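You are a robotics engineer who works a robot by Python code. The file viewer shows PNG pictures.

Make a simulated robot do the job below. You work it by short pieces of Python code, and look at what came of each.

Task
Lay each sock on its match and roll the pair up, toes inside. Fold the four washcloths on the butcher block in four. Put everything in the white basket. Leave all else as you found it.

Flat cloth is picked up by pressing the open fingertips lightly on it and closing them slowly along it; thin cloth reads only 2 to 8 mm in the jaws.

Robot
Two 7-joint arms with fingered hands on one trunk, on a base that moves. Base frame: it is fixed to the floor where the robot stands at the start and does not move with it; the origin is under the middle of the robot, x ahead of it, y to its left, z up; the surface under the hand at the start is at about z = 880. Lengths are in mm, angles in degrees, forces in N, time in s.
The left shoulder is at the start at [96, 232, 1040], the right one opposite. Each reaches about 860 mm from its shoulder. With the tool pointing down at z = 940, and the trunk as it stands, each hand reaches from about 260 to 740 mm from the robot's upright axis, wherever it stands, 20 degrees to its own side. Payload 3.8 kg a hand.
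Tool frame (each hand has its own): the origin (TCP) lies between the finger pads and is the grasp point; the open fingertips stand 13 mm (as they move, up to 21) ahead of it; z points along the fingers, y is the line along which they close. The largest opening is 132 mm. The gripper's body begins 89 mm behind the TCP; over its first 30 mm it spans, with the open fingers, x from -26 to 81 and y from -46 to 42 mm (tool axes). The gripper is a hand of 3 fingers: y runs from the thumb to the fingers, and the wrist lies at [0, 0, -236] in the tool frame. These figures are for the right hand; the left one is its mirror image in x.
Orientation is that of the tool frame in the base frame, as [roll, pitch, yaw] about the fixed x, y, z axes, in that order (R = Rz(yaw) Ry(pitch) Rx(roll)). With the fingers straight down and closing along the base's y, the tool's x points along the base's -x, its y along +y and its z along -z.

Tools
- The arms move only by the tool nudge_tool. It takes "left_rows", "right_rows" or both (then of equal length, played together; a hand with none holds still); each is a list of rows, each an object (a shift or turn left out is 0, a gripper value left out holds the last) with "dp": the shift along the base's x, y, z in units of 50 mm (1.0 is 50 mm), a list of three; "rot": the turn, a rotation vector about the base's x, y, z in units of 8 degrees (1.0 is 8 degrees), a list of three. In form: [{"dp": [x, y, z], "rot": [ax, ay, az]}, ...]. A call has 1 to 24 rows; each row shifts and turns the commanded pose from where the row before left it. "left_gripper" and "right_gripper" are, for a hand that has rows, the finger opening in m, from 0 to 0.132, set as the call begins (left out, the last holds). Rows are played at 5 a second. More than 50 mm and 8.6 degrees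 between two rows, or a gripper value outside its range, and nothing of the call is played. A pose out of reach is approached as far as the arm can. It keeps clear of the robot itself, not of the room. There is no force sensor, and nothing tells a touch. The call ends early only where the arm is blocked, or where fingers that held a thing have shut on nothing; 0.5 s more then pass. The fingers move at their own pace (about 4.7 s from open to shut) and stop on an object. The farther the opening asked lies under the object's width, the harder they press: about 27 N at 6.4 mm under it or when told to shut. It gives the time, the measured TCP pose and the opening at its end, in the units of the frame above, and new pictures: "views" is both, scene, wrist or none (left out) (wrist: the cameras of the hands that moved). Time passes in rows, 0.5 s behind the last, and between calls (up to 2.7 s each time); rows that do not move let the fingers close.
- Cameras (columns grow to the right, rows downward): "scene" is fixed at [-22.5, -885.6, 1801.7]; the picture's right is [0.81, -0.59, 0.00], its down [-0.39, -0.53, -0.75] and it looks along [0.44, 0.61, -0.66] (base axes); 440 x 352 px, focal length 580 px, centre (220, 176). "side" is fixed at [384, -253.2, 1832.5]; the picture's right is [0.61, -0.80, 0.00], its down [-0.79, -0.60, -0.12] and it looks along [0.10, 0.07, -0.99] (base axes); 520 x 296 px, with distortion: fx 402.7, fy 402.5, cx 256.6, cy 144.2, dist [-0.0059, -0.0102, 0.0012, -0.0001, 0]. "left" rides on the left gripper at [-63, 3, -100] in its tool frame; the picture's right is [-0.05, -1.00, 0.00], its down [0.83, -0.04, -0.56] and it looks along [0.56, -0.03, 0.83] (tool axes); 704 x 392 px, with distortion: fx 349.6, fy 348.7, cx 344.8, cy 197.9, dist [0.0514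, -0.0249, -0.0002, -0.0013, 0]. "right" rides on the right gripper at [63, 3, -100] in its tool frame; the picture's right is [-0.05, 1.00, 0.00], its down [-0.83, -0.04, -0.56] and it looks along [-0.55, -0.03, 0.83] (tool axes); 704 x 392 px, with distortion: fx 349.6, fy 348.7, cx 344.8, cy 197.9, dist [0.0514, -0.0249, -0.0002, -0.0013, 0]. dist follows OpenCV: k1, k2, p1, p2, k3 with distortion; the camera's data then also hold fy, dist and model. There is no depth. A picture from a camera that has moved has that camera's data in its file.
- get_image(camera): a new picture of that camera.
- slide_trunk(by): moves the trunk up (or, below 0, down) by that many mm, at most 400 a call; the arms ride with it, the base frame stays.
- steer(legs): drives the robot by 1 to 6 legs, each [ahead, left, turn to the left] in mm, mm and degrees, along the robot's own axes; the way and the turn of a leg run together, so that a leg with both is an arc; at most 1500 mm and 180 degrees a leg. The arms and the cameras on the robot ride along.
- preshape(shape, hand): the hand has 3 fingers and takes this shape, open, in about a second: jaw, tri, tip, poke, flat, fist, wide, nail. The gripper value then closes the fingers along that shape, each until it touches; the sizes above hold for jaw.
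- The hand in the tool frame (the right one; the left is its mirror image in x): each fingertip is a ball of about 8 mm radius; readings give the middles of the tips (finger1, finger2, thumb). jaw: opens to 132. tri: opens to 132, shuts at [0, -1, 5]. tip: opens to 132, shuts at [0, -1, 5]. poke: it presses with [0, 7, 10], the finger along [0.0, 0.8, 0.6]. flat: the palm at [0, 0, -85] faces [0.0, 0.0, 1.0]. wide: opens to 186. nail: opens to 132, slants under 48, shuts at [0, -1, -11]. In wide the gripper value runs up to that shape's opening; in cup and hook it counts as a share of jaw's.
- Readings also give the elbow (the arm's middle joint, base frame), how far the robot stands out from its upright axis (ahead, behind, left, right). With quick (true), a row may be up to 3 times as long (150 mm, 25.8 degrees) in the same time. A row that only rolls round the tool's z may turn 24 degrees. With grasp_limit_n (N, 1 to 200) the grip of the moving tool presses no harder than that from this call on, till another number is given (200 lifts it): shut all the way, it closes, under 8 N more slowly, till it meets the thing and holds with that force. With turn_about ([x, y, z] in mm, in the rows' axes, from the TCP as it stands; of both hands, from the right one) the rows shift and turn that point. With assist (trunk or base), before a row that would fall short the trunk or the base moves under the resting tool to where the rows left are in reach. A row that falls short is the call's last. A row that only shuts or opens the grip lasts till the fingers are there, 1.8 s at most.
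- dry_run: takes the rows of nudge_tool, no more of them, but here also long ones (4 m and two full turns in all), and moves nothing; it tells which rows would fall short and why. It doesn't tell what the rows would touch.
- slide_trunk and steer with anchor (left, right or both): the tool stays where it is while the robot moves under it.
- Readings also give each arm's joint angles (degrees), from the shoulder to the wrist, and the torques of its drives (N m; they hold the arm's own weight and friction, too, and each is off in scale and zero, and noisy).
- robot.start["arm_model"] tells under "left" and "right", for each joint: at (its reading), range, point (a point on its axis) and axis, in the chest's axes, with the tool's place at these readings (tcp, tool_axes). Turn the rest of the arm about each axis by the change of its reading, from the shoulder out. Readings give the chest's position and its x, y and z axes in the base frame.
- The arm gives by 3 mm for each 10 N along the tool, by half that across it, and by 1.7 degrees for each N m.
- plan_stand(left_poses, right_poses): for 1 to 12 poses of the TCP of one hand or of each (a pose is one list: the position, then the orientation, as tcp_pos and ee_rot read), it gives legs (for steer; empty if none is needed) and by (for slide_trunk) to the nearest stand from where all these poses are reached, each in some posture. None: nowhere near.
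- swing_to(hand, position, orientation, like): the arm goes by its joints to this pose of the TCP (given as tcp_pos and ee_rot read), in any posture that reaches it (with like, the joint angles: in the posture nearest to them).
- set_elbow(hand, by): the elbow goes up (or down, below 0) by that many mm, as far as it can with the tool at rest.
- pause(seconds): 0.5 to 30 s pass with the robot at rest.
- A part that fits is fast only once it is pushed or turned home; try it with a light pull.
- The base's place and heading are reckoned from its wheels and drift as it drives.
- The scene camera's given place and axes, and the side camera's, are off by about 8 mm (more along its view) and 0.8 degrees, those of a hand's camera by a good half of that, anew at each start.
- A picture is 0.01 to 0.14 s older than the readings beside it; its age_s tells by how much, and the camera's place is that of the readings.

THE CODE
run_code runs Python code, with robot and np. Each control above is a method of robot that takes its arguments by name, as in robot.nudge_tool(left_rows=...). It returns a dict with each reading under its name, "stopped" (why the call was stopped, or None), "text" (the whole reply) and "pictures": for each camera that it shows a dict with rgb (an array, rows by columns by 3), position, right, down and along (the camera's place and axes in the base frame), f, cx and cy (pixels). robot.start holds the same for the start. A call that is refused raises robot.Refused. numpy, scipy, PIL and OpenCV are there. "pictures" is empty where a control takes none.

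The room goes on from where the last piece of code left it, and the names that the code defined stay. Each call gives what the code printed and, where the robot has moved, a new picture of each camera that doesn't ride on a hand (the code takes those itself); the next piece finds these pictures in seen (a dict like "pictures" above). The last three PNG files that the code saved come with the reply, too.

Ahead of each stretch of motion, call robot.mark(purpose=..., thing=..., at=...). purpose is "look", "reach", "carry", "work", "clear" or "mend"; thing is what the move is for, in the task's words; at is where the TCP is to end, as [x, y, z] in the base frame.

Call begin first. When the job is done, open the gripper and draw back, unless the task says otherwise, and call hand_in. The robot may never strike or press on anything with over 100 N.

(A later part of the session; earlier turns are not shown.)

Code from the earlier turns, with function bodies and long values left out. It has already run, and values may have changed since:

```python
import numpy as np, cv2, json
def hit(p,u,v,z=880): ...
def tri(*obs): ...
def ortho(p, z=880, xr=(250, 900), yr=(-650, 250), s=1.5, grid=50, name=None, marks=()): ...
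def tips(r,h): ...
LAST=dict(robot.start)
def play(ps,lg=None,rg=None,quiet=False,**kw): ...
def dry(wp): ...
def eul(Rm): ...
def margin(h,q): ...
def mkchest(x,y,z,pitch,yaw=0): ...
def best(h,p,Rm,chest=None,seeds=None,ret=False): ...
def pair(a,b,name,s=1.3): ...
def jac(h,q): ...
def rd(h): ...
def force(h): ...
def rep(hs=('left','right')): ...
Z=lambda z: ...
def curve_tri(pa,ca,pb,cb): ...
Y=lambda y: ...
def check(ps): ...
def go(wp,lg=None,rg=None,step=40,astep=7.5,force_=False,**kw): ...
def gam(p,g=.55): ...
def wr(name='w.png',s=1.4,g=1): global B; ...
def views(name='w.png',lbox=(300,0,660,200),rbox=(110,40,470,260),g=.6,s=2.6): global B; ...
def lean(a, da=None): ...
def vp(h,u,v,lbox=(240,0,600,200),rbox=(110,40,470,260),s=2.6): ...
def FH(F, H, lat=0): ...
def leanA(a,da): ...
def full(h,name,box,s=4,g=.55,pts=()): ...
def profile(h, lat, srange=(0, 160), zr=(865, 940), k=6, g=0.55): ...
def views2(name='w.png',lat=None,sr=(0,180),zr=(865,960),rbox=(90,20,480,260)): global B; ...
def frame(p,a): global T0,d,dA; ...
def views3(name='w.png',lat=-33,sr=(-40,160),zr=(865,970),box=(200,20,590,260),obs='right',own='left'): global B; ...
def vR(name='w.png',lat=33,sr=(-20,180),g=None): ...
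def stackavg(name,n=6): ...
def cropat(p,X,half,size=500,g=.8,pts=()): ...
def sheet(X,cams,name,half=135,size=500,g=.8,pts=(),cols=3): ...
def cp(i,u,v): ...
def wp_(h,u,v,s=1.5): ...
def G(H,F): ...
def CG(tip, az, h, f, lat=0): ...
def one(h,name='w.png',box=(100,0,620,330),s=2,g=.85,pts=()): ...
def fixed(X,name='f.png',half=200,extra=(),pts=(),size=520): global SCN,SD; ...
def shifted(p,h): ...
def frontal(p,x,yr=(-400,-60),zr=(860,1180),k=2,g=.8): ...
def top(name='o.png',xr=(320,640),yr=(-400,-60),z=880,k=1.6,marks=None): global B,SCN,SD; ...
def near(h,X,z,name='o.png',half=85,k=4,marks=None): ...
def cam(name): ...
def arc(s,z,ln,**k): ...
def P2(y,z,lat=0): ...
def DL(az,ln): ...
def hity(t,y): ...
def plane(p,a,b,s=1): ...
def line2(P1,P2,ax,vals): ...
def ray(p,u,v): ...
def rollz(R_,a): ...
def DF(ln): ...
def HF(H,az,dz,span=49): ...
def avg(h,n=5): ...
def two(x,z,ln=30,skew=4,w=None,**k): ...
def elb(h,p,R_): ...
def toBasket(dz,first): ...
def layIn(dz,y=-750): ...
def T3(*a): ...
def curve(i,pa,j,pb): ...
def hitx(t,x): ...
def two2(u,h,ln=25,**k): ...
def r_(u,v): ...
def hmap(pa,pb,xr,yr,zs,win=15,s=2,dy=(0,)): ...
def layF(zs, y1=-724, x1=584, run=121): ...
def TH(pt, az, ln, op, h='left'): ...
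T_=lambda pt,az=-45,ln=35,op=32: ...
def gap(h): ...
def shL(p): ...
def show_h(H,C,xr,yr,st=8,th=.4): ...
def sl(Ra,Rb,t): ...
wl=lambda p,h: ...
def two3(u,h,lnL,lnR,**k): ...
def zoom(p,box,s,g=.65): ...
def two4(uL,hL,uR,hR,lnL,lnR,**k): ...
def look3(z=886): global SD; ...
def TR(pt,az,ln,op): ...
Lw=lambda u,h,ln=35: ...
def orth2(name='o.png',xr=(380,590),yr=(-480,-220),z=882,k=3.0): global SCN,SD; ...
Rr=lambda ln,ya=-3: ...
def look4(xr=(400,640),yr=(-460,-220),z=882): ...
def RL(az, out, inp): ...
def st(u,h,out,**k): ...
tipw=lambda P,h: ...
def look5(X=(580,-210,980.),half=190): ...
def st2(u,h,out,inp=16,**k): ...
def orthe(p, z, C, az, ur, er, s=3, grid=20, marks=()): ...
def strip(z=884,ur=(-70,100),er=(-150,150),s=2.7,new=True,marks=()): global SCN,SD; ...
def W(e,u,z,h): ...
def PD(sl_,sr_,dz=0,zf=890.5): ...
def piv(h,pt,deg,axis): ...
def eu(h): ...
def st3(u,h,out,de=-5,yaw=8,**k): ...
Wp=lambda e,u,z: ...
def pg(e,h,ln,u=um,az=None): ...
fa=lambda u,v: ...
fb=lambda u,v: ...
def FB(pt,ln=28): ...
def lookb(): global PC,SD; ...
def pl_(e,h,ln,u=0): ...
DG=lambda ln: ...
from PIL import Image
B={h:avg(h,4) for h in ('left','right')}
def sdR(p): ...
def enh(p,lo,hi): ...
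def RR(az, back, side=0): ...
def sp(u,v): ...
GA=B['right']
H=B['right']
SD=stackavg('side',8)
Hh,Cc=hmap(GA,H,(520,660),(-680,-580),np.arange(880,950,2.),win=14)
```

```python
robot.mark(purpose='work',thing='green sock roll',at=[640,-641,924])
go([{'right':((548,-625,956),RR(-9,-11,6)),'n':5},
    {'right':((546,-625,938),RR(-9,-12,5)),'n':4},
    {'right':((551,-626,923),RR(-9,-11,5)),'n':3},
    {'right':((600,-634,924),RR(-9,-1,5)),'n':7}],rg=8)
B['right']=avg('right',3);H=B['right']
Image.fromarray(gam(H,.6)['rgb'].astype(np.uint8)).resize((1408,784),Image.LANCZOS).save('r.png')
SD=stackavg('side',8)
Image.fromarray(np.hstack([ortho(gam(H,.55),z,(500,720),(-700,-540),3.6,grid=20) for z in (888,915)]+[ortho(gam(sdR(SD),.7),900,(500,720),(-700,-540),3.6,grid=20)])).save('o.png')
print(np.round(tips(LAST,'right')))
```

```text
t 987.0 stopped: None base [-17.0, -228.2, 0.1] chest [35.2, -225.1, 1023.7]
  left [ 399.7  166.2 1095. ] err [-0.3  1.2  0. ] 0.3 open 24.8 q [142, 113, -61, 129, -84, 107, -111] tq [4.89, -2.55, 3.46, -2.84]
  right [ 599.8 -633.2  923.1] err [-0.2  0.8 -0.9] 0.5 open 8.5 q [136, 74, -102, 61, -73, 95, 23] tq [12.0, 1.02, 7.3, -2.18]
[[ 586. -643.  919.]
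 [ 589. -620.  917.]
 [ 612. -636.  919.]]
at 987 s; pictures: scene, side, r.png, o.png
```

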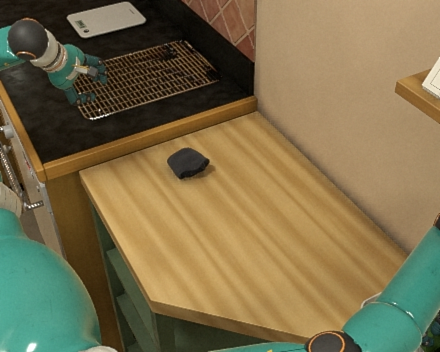

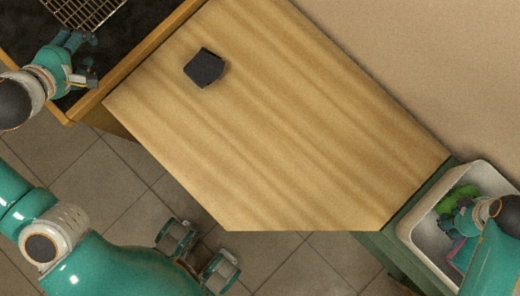

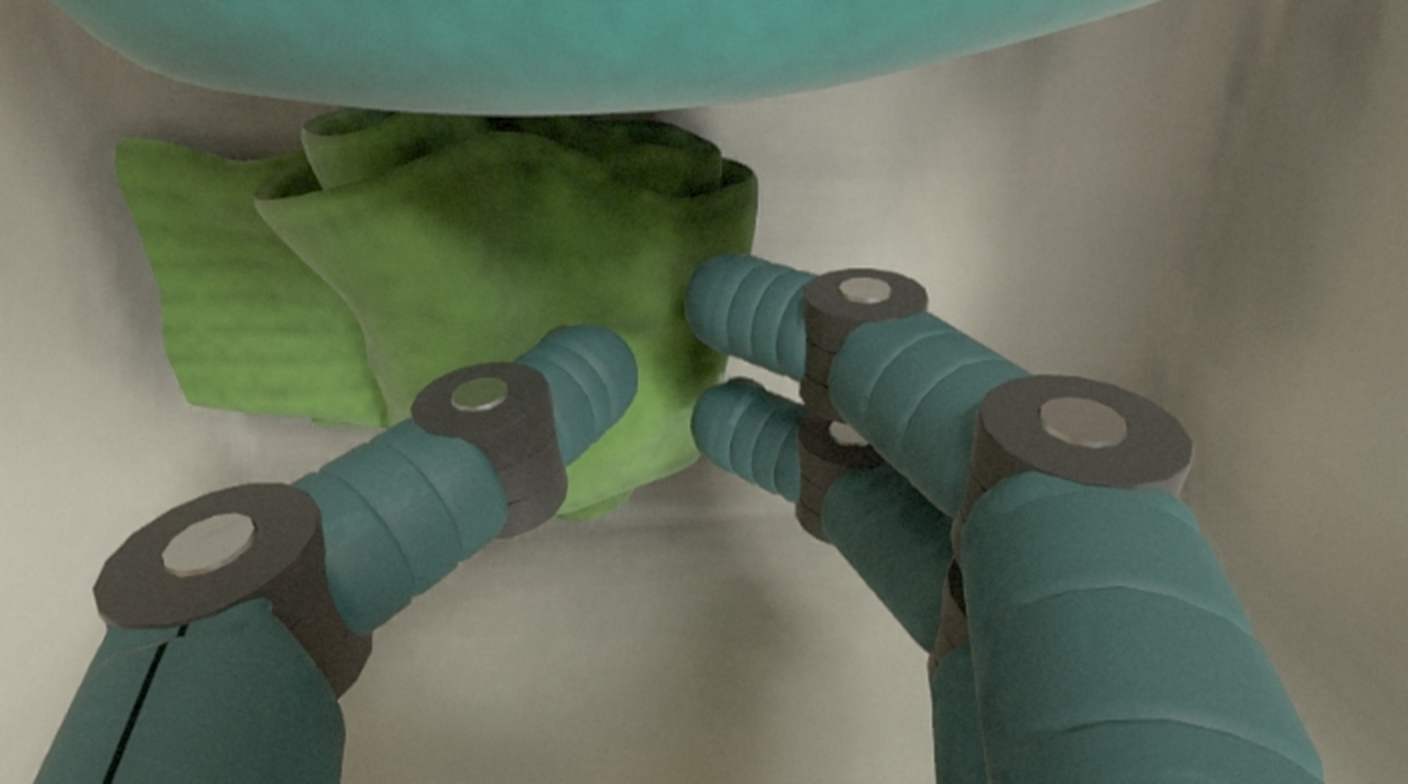

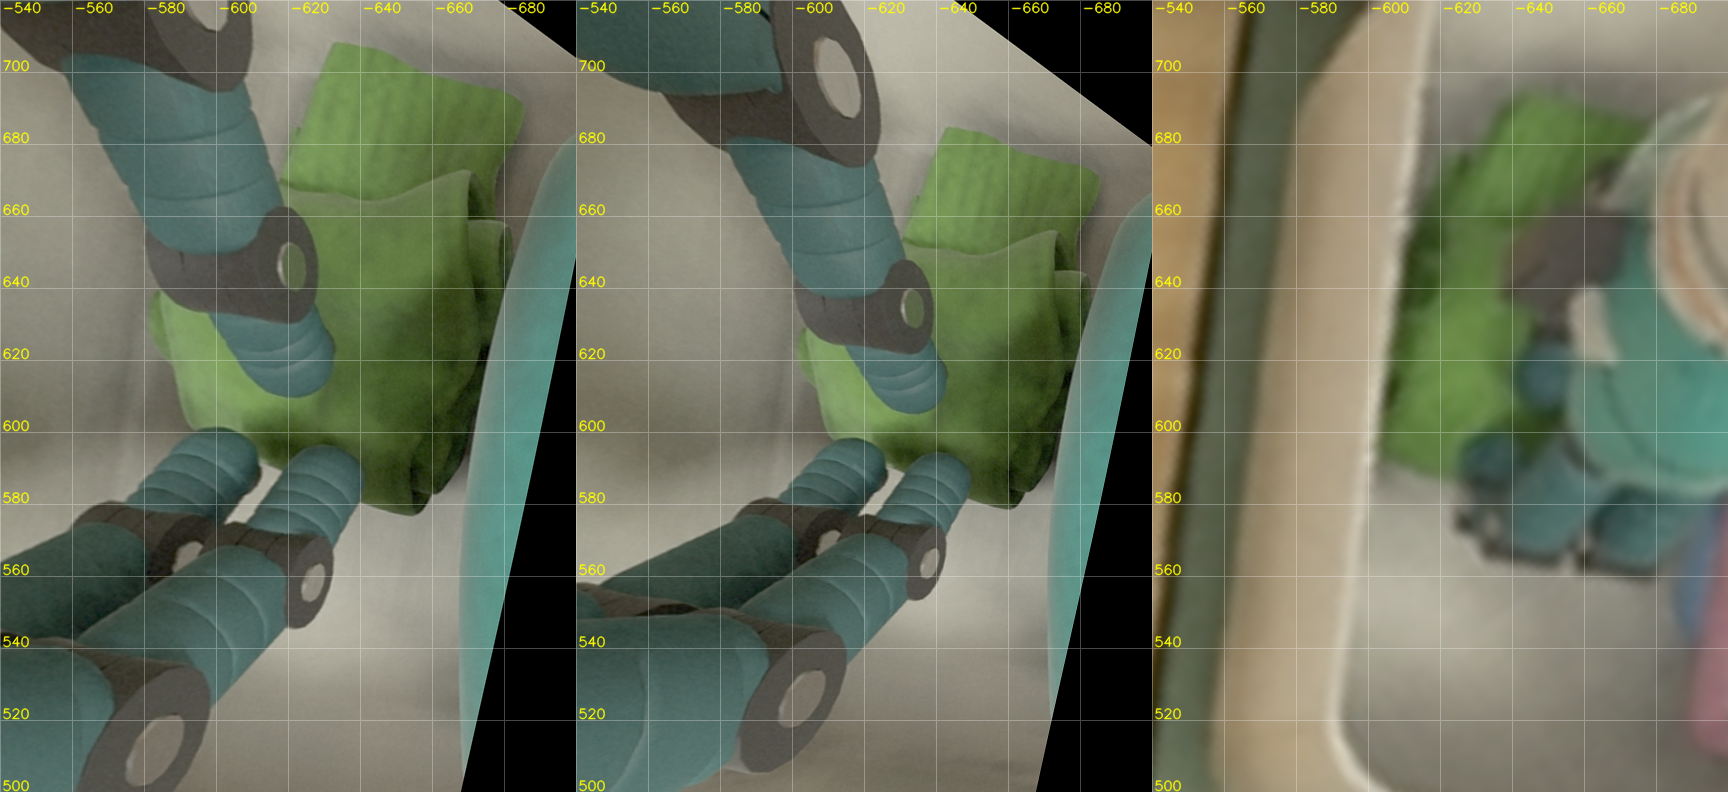

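```python
def lookb(xr=(520,740),zs=(888,915)):
    global H,SD
    B['right']=avg('right',3);H=B['right']
    Image.fromarray(gam(H,.6)['rgb'].astype(np.uint8)).resize((1408,784),Image.LANCZOS).save('r.png')
    SD=stackavg('side',8)
    Image.fromarray(np.hstack([ortho(gam(H,.55),z,xr,(-710,-550),3.6,grid=20) for z in zs]+[ortho(gam(sdR(SD),.7),905,xr,(-710,-550),3.6,grid=20)])).save('o.png')
    print(np.round(tips(LAST,'right')))
go([{'right':((636,-639,925),RR(-9,14,7)),'n':6}])
lookb()
```

```text
t 988.6 stopped: None base [-17.0, -228.2, 0.1] chest [35.3, -225.2, 1023.3]
  left [ 399.7  166.1 1095. ] err [-0.3  1.1  0. ] 0.3 open 24.8 q [142, 113, -61, 129, -84, 107, -111] tq [4.79, -2.83, 3.44, -2.87]
  right [ 635.3 -636.9  924.6] err [-0.7  2.1 -0.4] 0.4 open 8.5 q [138, 78, -104, 72, -81, 81, 31] tq [11.67, 0.56, 7.87, -2.41]
[[ 623. -647.  918.]
 [ 627. -624.  915.]
 [ 648. -640.  924.]]
at 989 s; pictures: scene, side, r.png, o.png
```

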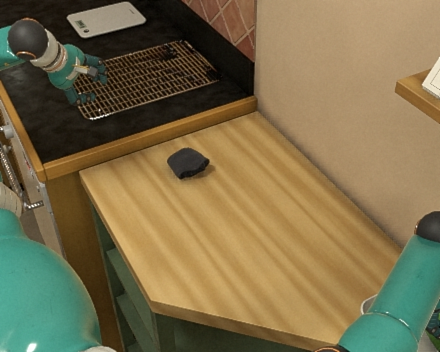

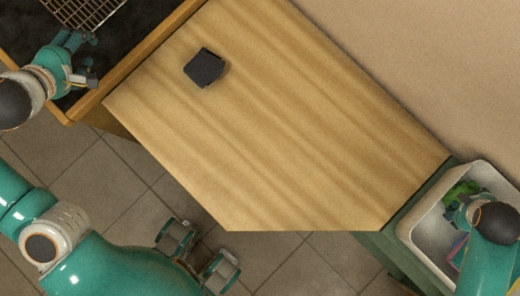

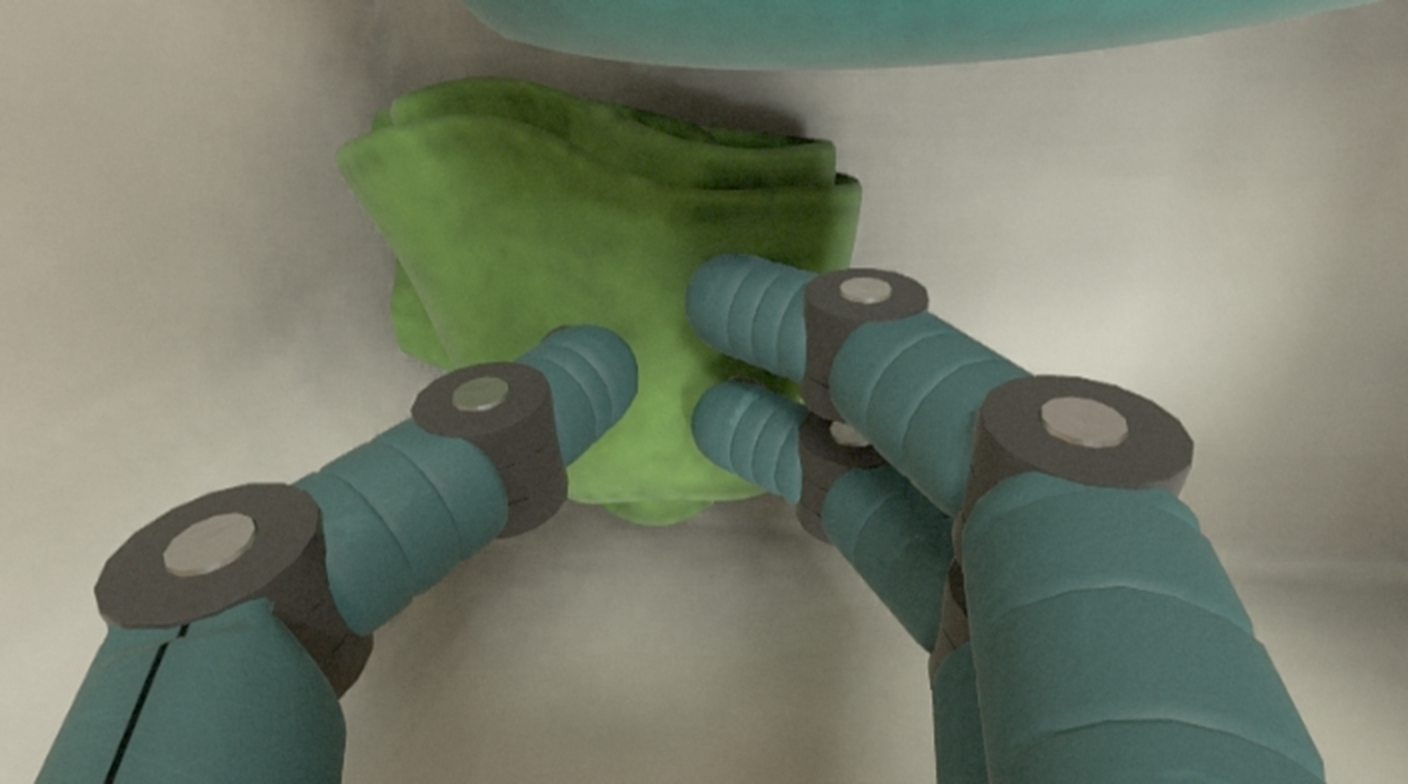

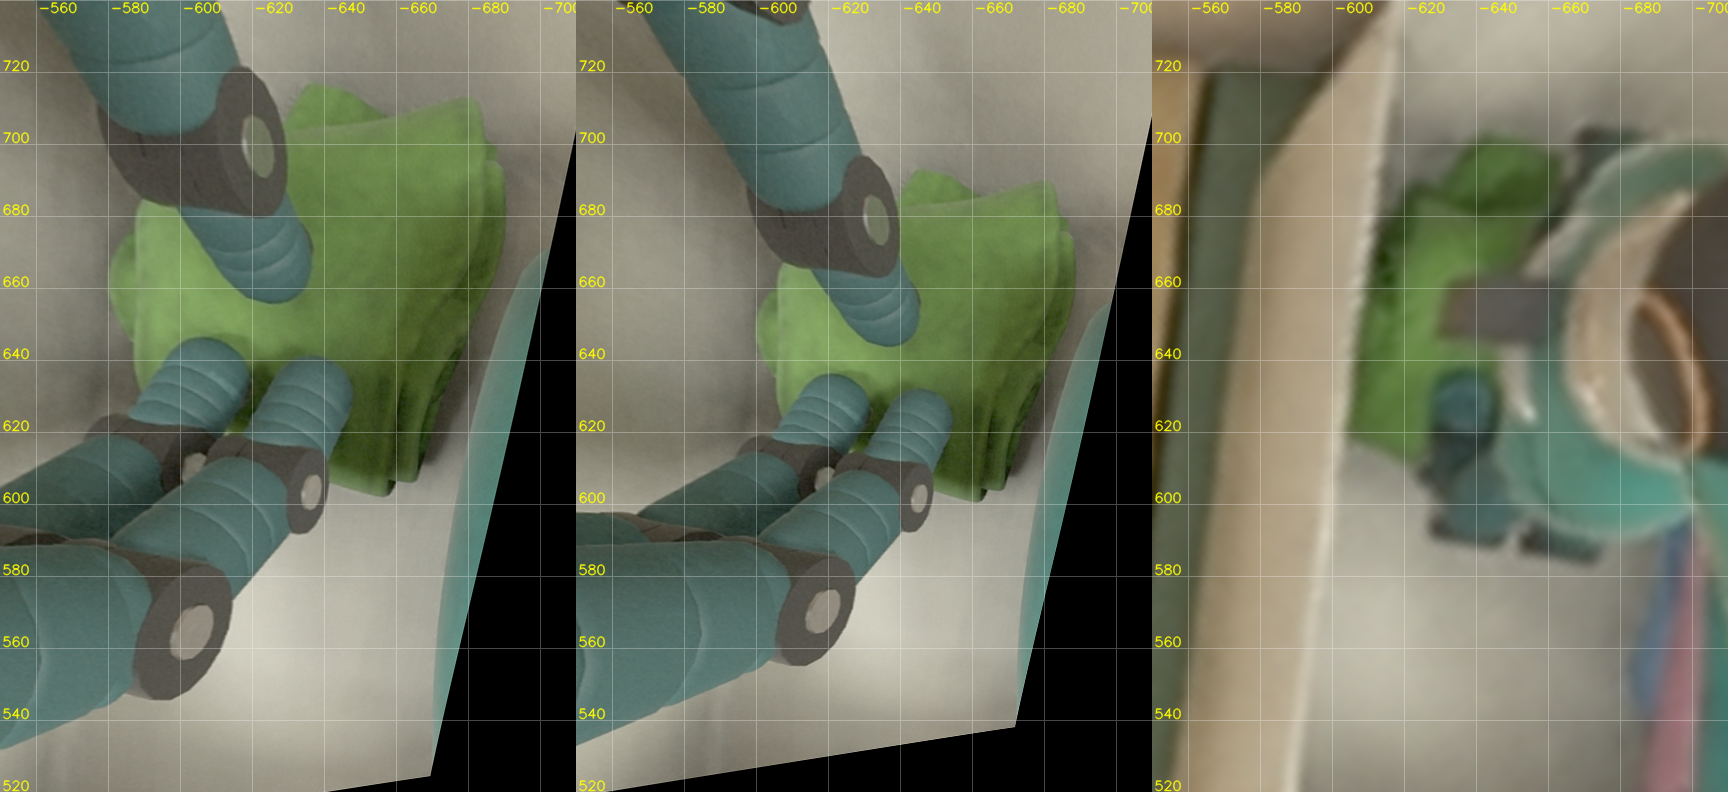

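```python
go([{'right':((660,-642,927),RR(-9,25,8)),'n':5}])
lookb()
```

```text
t 990.0 stopped: None base [-17.0, -228.2, 0.1] chest [35.2, -225.2, 1023.3]
  left [ 399.6  166.2 1095. ] err [-0.4  1.2  0. ] 0.2 open 24.8 q [142, 113, -61, 129, -84, 107, -111] tq [4.93, -2.72, 3.37, -2.87]
  right [ 659.  -640.2  926.2] err [-1.   1.8 -0.8] 0.4 open 8.5 q [138, 81, -104, 79, -90, 72, 38] tq [11.32, 0.08, 8.27, -2.58]
[[ 648. -652.  917.]
 [ 653. -628.  915.]
 [ 671. -643.  928.]]
at 990 s; pictures: scene, side, r.png, o.png
```

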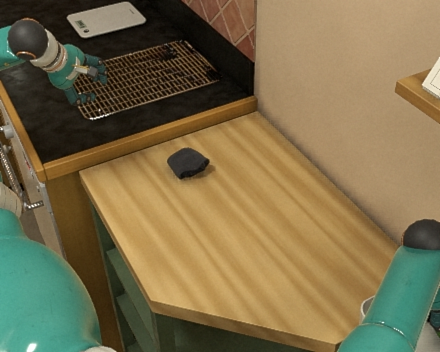

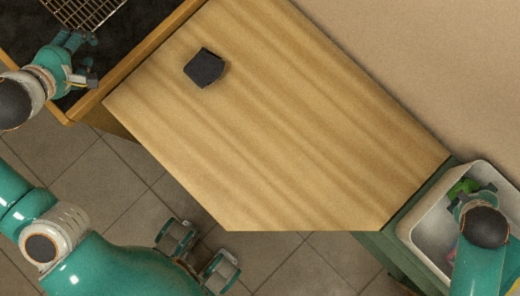

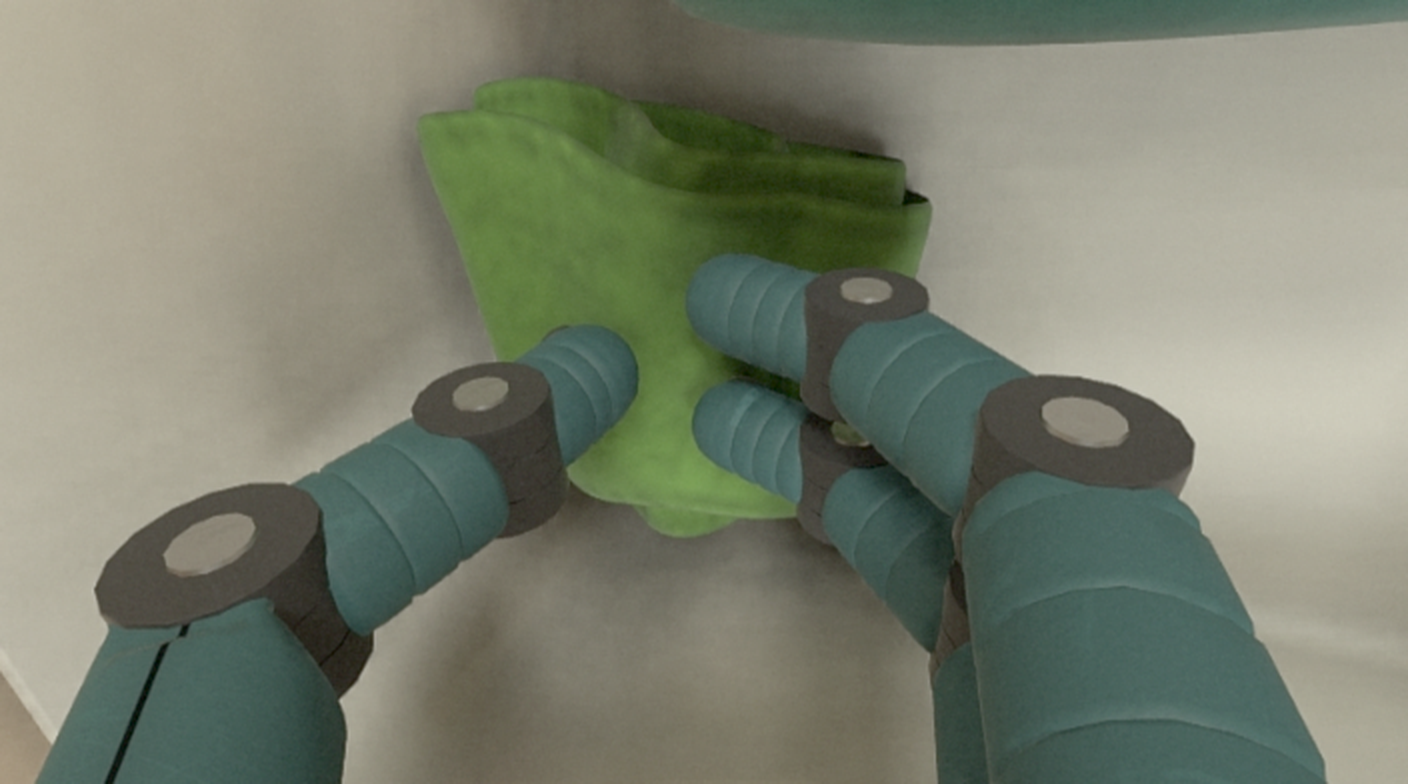

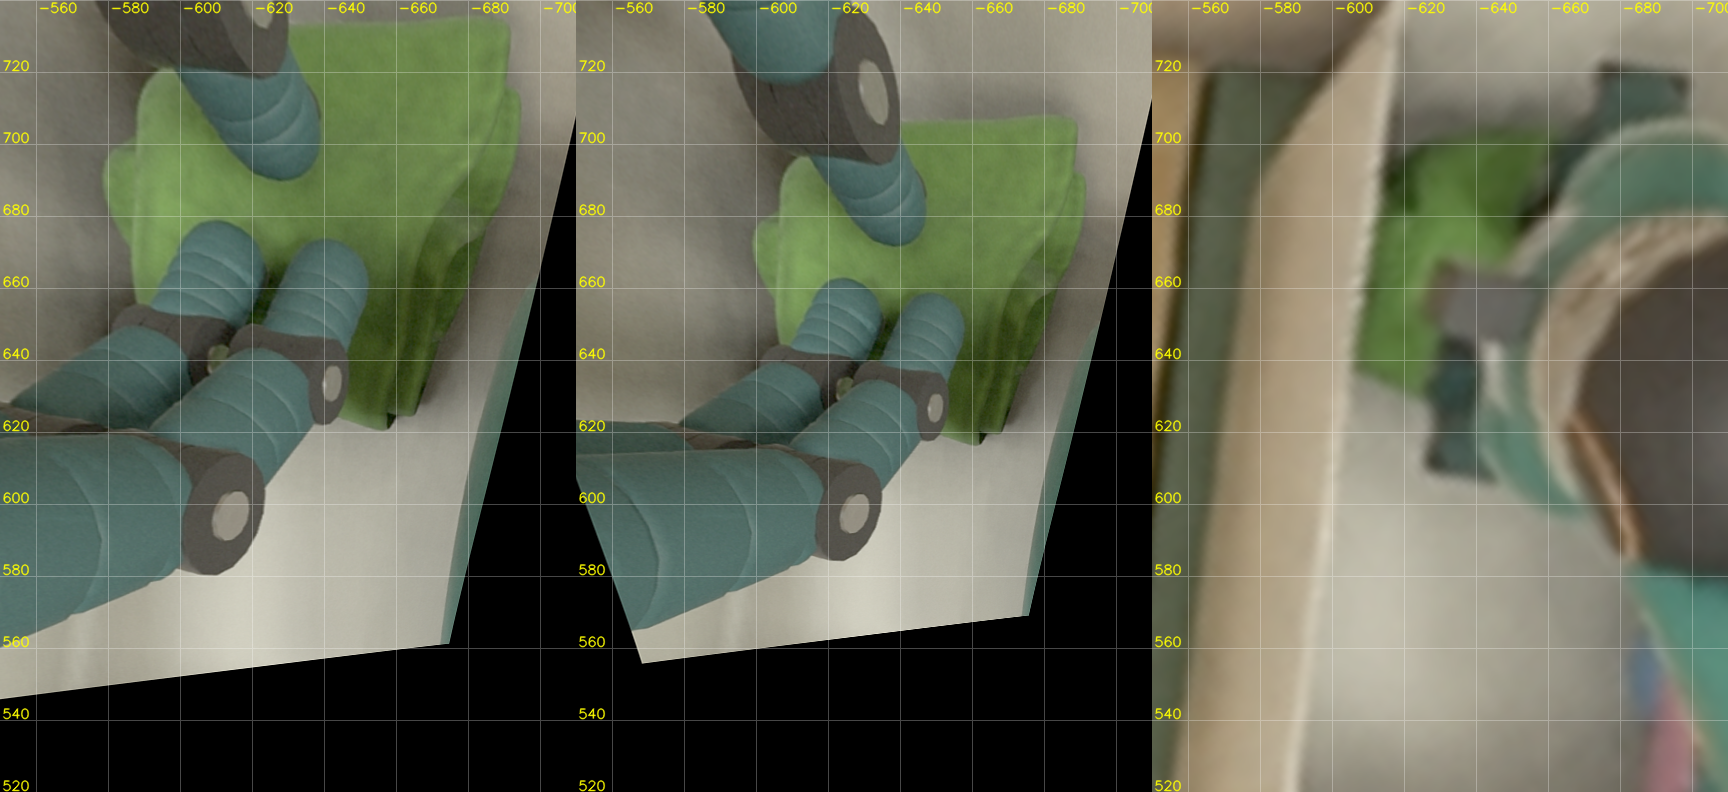

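```python
robot.mark(purpose='clear',thing='green sock roll',at=[628,-632,1030])
go([{'right':((657,-642,962),RR(-9,25,7)),'n':3},{'right':((628,-632,1030),RR(-8,26,2)),'n':3}],rg=30)
lookb()
```

```text
t 991.7 stopped: None base [-17.0, -228.2, 0.1] chest [35.1, -225.2, 1023.1]
  left [ 399.6  166.1 1095. ] err [-0.4  1.1  0. ] 0.3 open 24.8 q [142, 113, -61, 129, -84, 107, -111] tq [4.89, -2.76, 3.39, -2.95]
  right [ 626.8 -631.1 1029.4] err [-1.2  0.9 -0.6] 0.4 open 30.3 q [148, 86, -100, 80, -84, 82, 31] tq [9.25, -2.01, 8.55, -2.81]
[[ 608. -641. 1014.]
 [ 612. -617. 1015.]
 [ 650. -634. 1036.]]
at 992 s; pictures: scene, side, r.png, o.png
```

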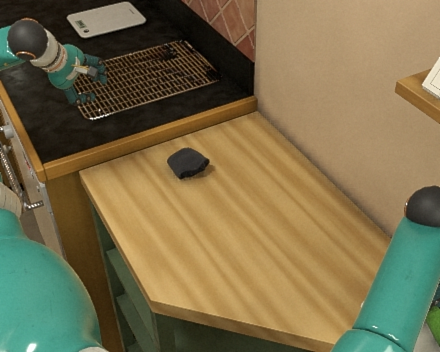

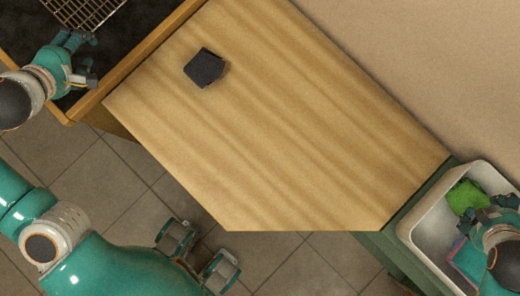

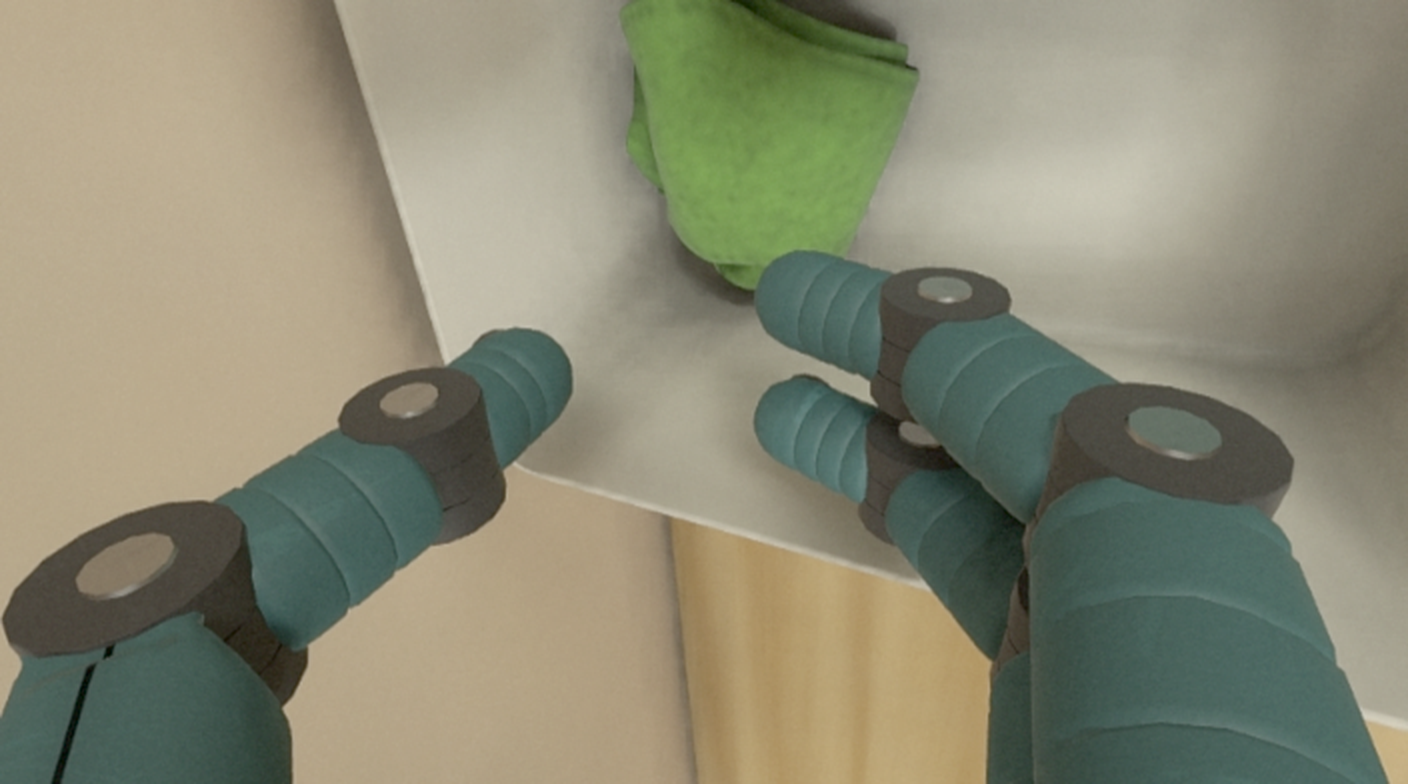

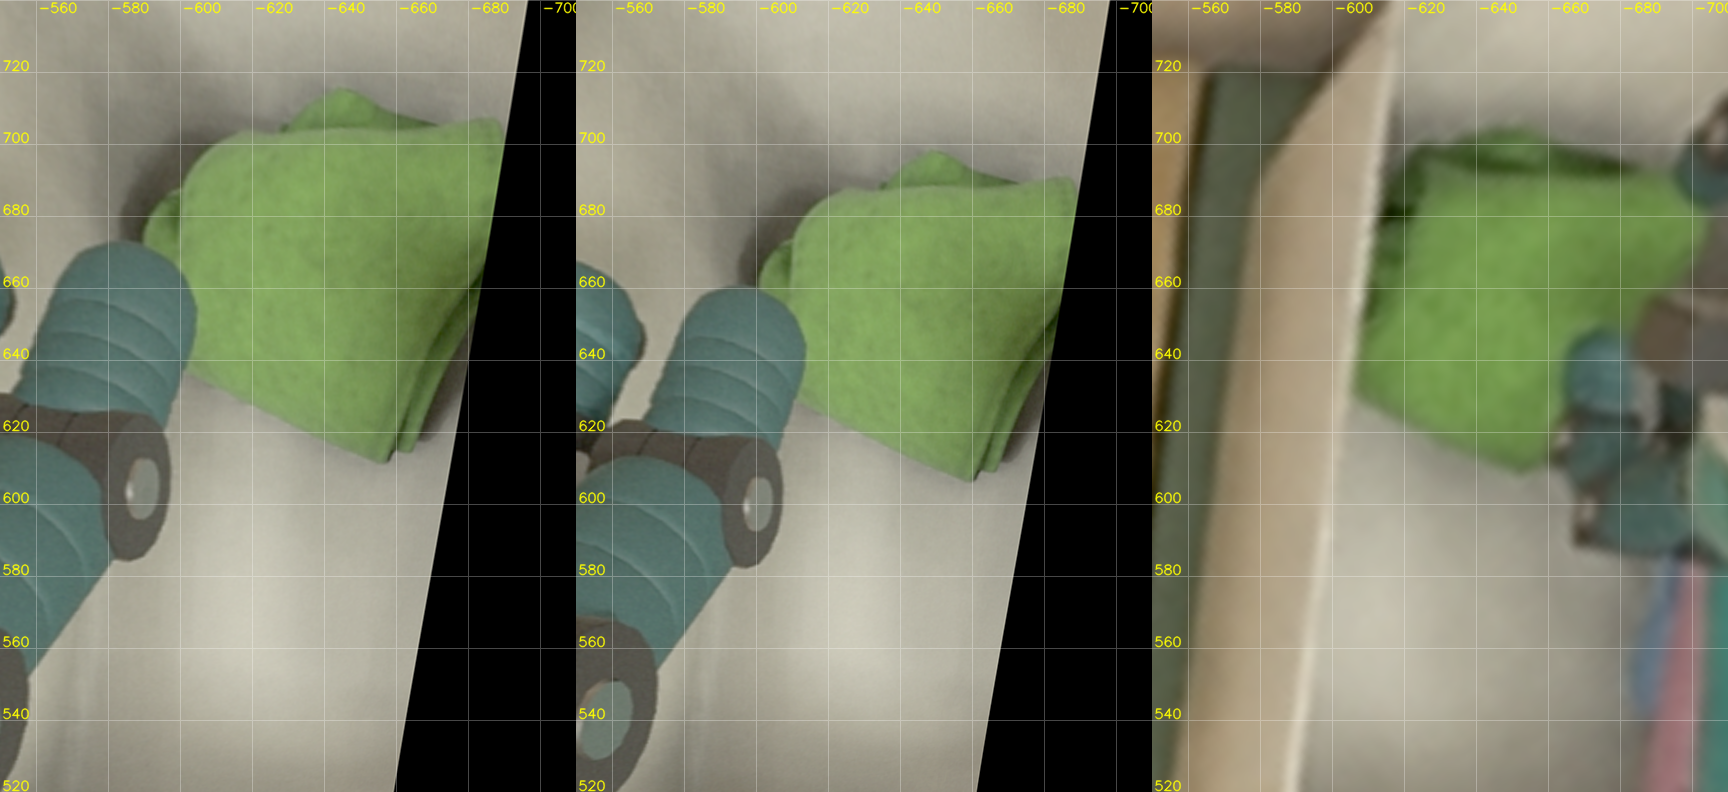

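```python
robot.mark(purpose='reach',thing='grey sock roll',at=[535,24,900])
go([{'right':((612,-610,1064),RR(-8,28,0))},
    {'right':((575,-480,1060),RR(-6,27,-2))},
    {'right':((545,-190,1005),RR(-2,20,-8))},
    {'right':((528,8,962),RR(0,15,-14))}],rg=108,step=48)
B['right']=avg('right',6);H=B['right'];GG=H
Image.fromarray(gam(H,.5)['rgb'].astype(np.uint8)).resize((1408,784),Image.LANCZOS).save('r.png')
SD=stackavg('side',8)
Image.fromarray(np.hstack([ortho(gam(H,.5),z,(460,630),(-50,100),3.8,grid=20) for z in (882,895,912)])).save('o.png')
Image.fromarray(zoom(SD,(425,160,520,290),8,.8)).save('z.png')
print(np.round(H['position']))
```

```text
t 995.3 stopped: None base [-17.0, -228.2, 0.1] chest [35.2, -225.2, 1022.8]
  left [ 399.7  166.1 1095.1] err [-0.3  1.1  0.1] 0.3 open 24.8 q [142, 113, -61, 129, -84, 107, -111] tq [4.75, -2.2, 3.26, -2.92]
  right [527.3   9.3 961.3] err [-0.7  1.3 -0.7] 0.3 open 107.8 q [147, 12, -86, 52, -73, 75, 71] tq [13.21, 5.58, 6.59, -2.93]
[ 499.  -76. 1039.]
at 995 s; pictures: scene, side, r.png, o.png, z.png
```

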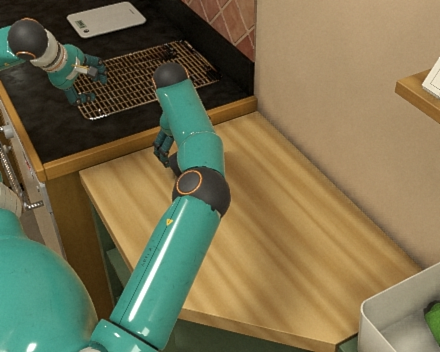

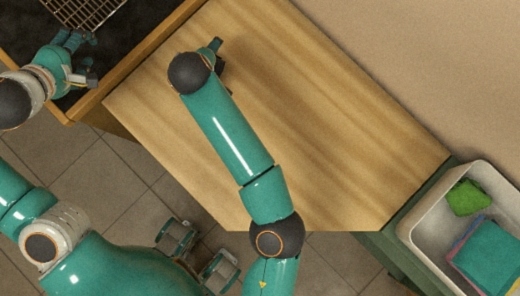

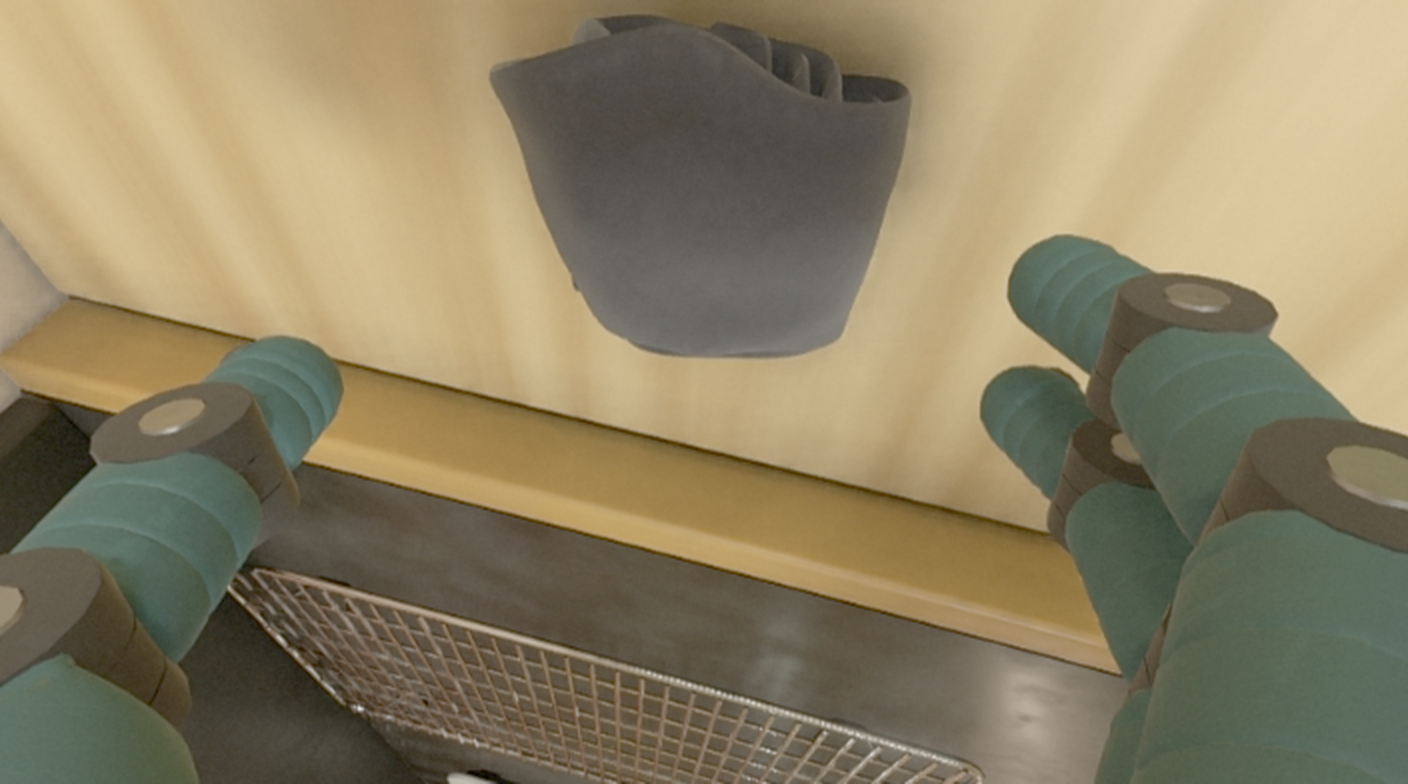

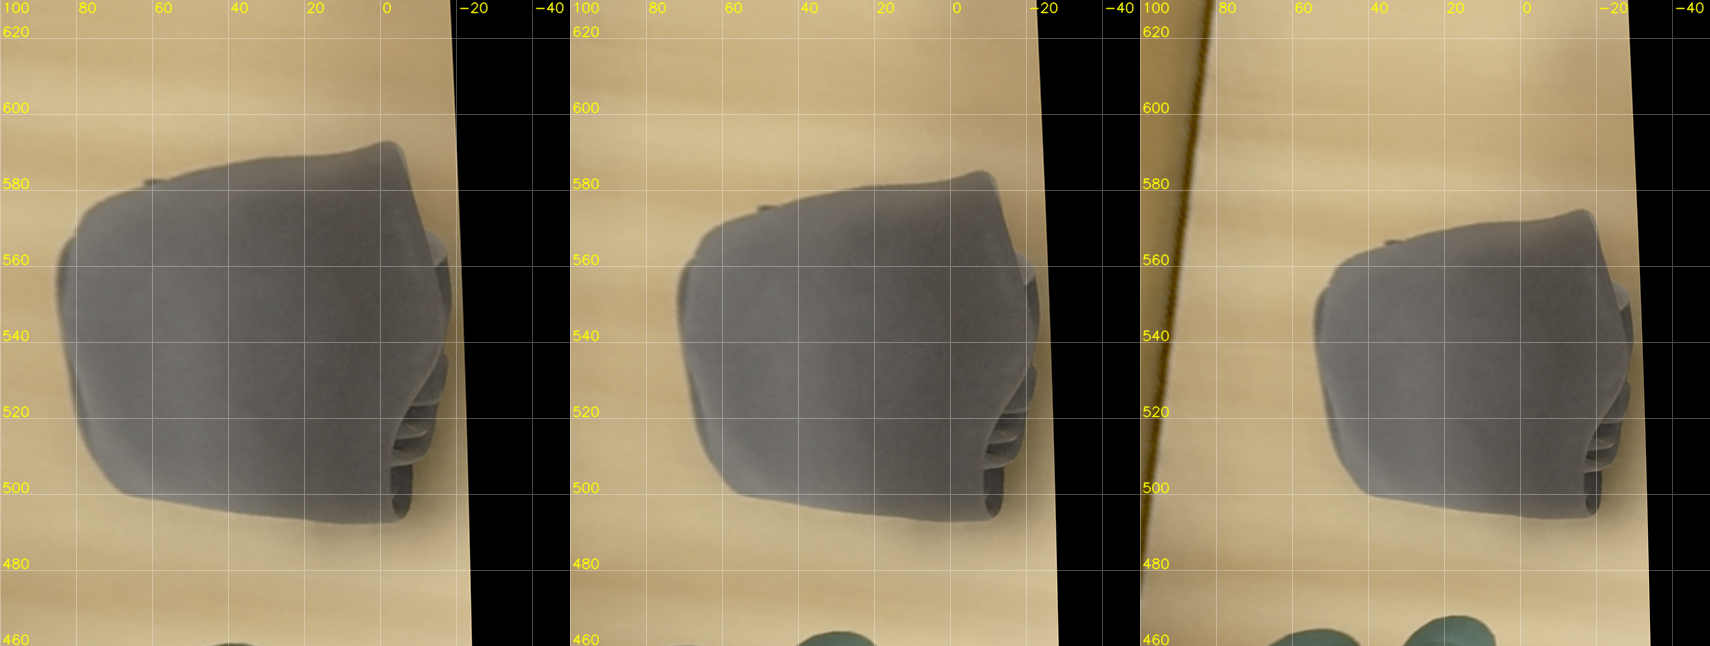

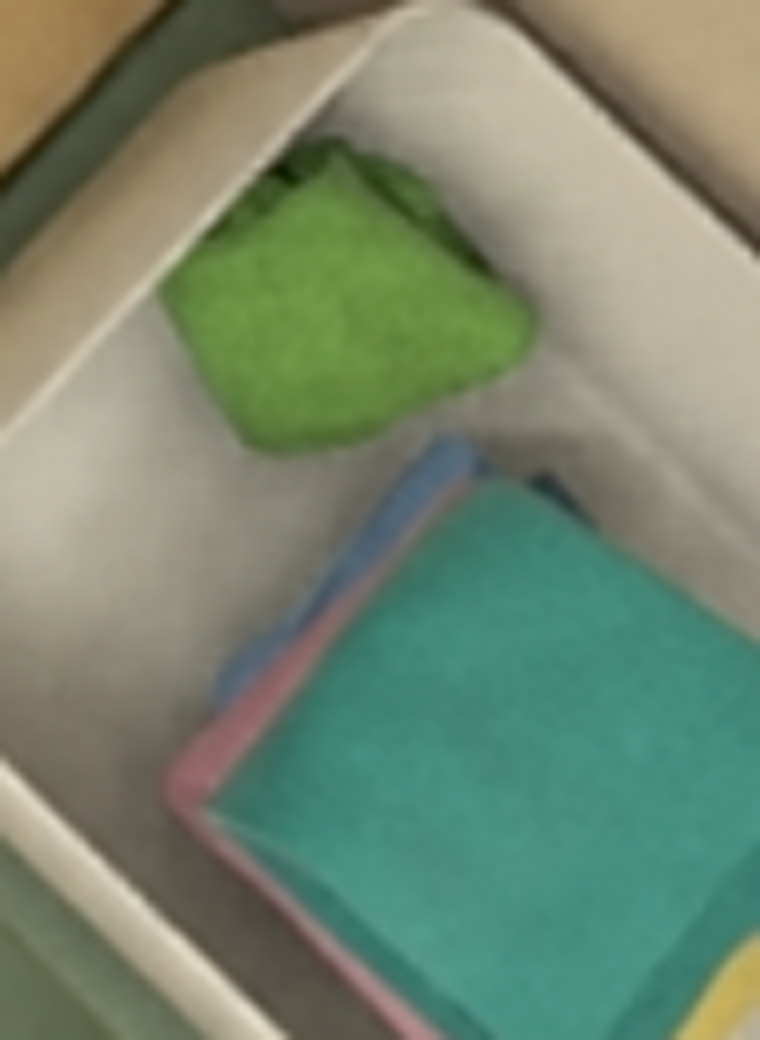

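```python
Rg=RR(0,12,-12)
go([{'right':((535,21,908),Rg),'n':4}],quiet=True)
print(np.round(tips(LAST,'right')))
Image.fromarray(gam(cam('right'),.55)['rgb'].astype(np.uint8)).save('a.png')
go([{'right':((535,21,903),Rg),'n':5},{'right':((535,21,903),Rg),'n':9}],rg=0,grasp_limit_n=6)
print(gap('right'),LAST['right_opening'])
B['right']=avg('right',3)
Image.fromarray(gam(B['right'],.5)['rgb'].astype(np.uint8)).resize((1408,784),Image.LANCZOS).save('r.png')
```

```text
[[475.  11. 886.]
 [474.  36. 891.]
 [597.  22. 917.]]
t 999.8 stopped: None base [-17.0, -228.2, 0.1] chest [35.2, -225.2, 1022.8]
  left [ 399.7  166.1 1095. ] err [-0.3  1.1  0. ] 0.3 open 24.8 q [142, 113, -61, 129, -84, 107, -111] tq [4.8, -2.57, 3.49, -2.81]
  right [534.5  22.  901.7] err [-0.5  1.  -1.3] 0.4 open 25.8 q [142, 5, -87, 43, -74, 75, 67] tq [13.78, 5.09, 5.91, -3.04]
44.41151423396569 25.8
at 1000 s; pictures: scene, side, a.png, r.png
```

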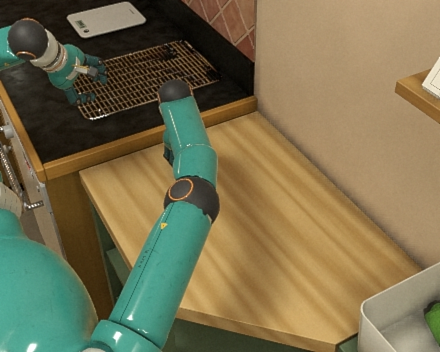

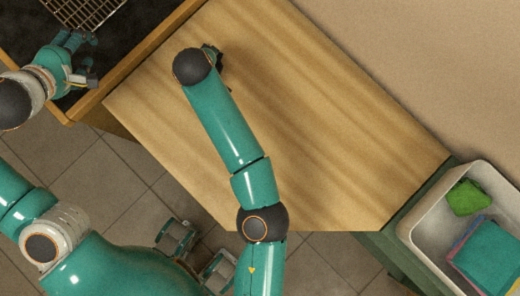

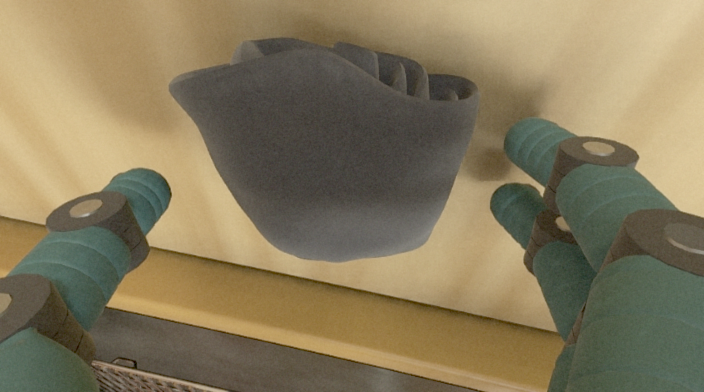

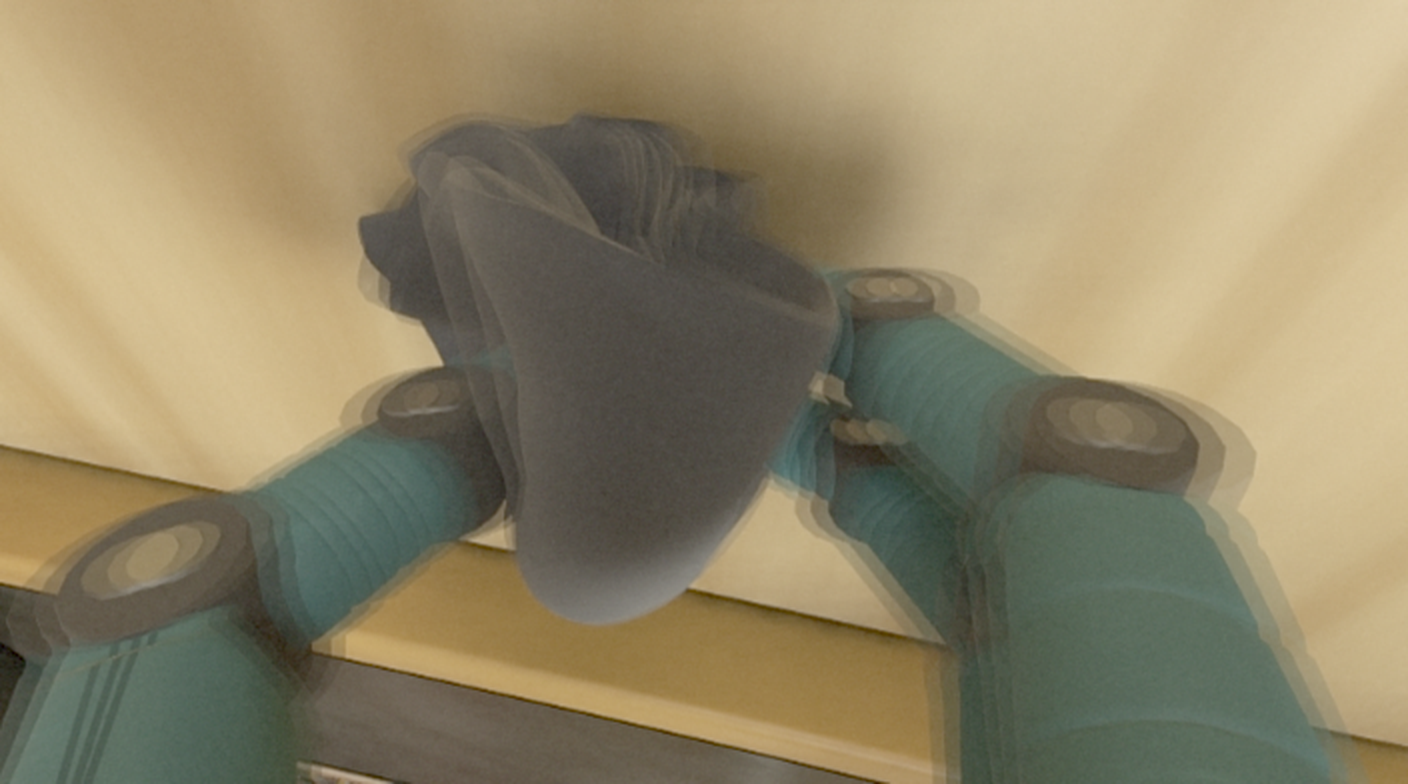

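```python
r=robot.get_image(camera='right');print(r['text'][:700])
B['right']=avg('right',4)
Image.fromarray(gam(B['right'],.45)['rgb'].astype(np.uint8)).resize((1408,784),Image.LANCZOS).save('r.png')
```

```text
taken
at 1004 s; pictures: r.png
```

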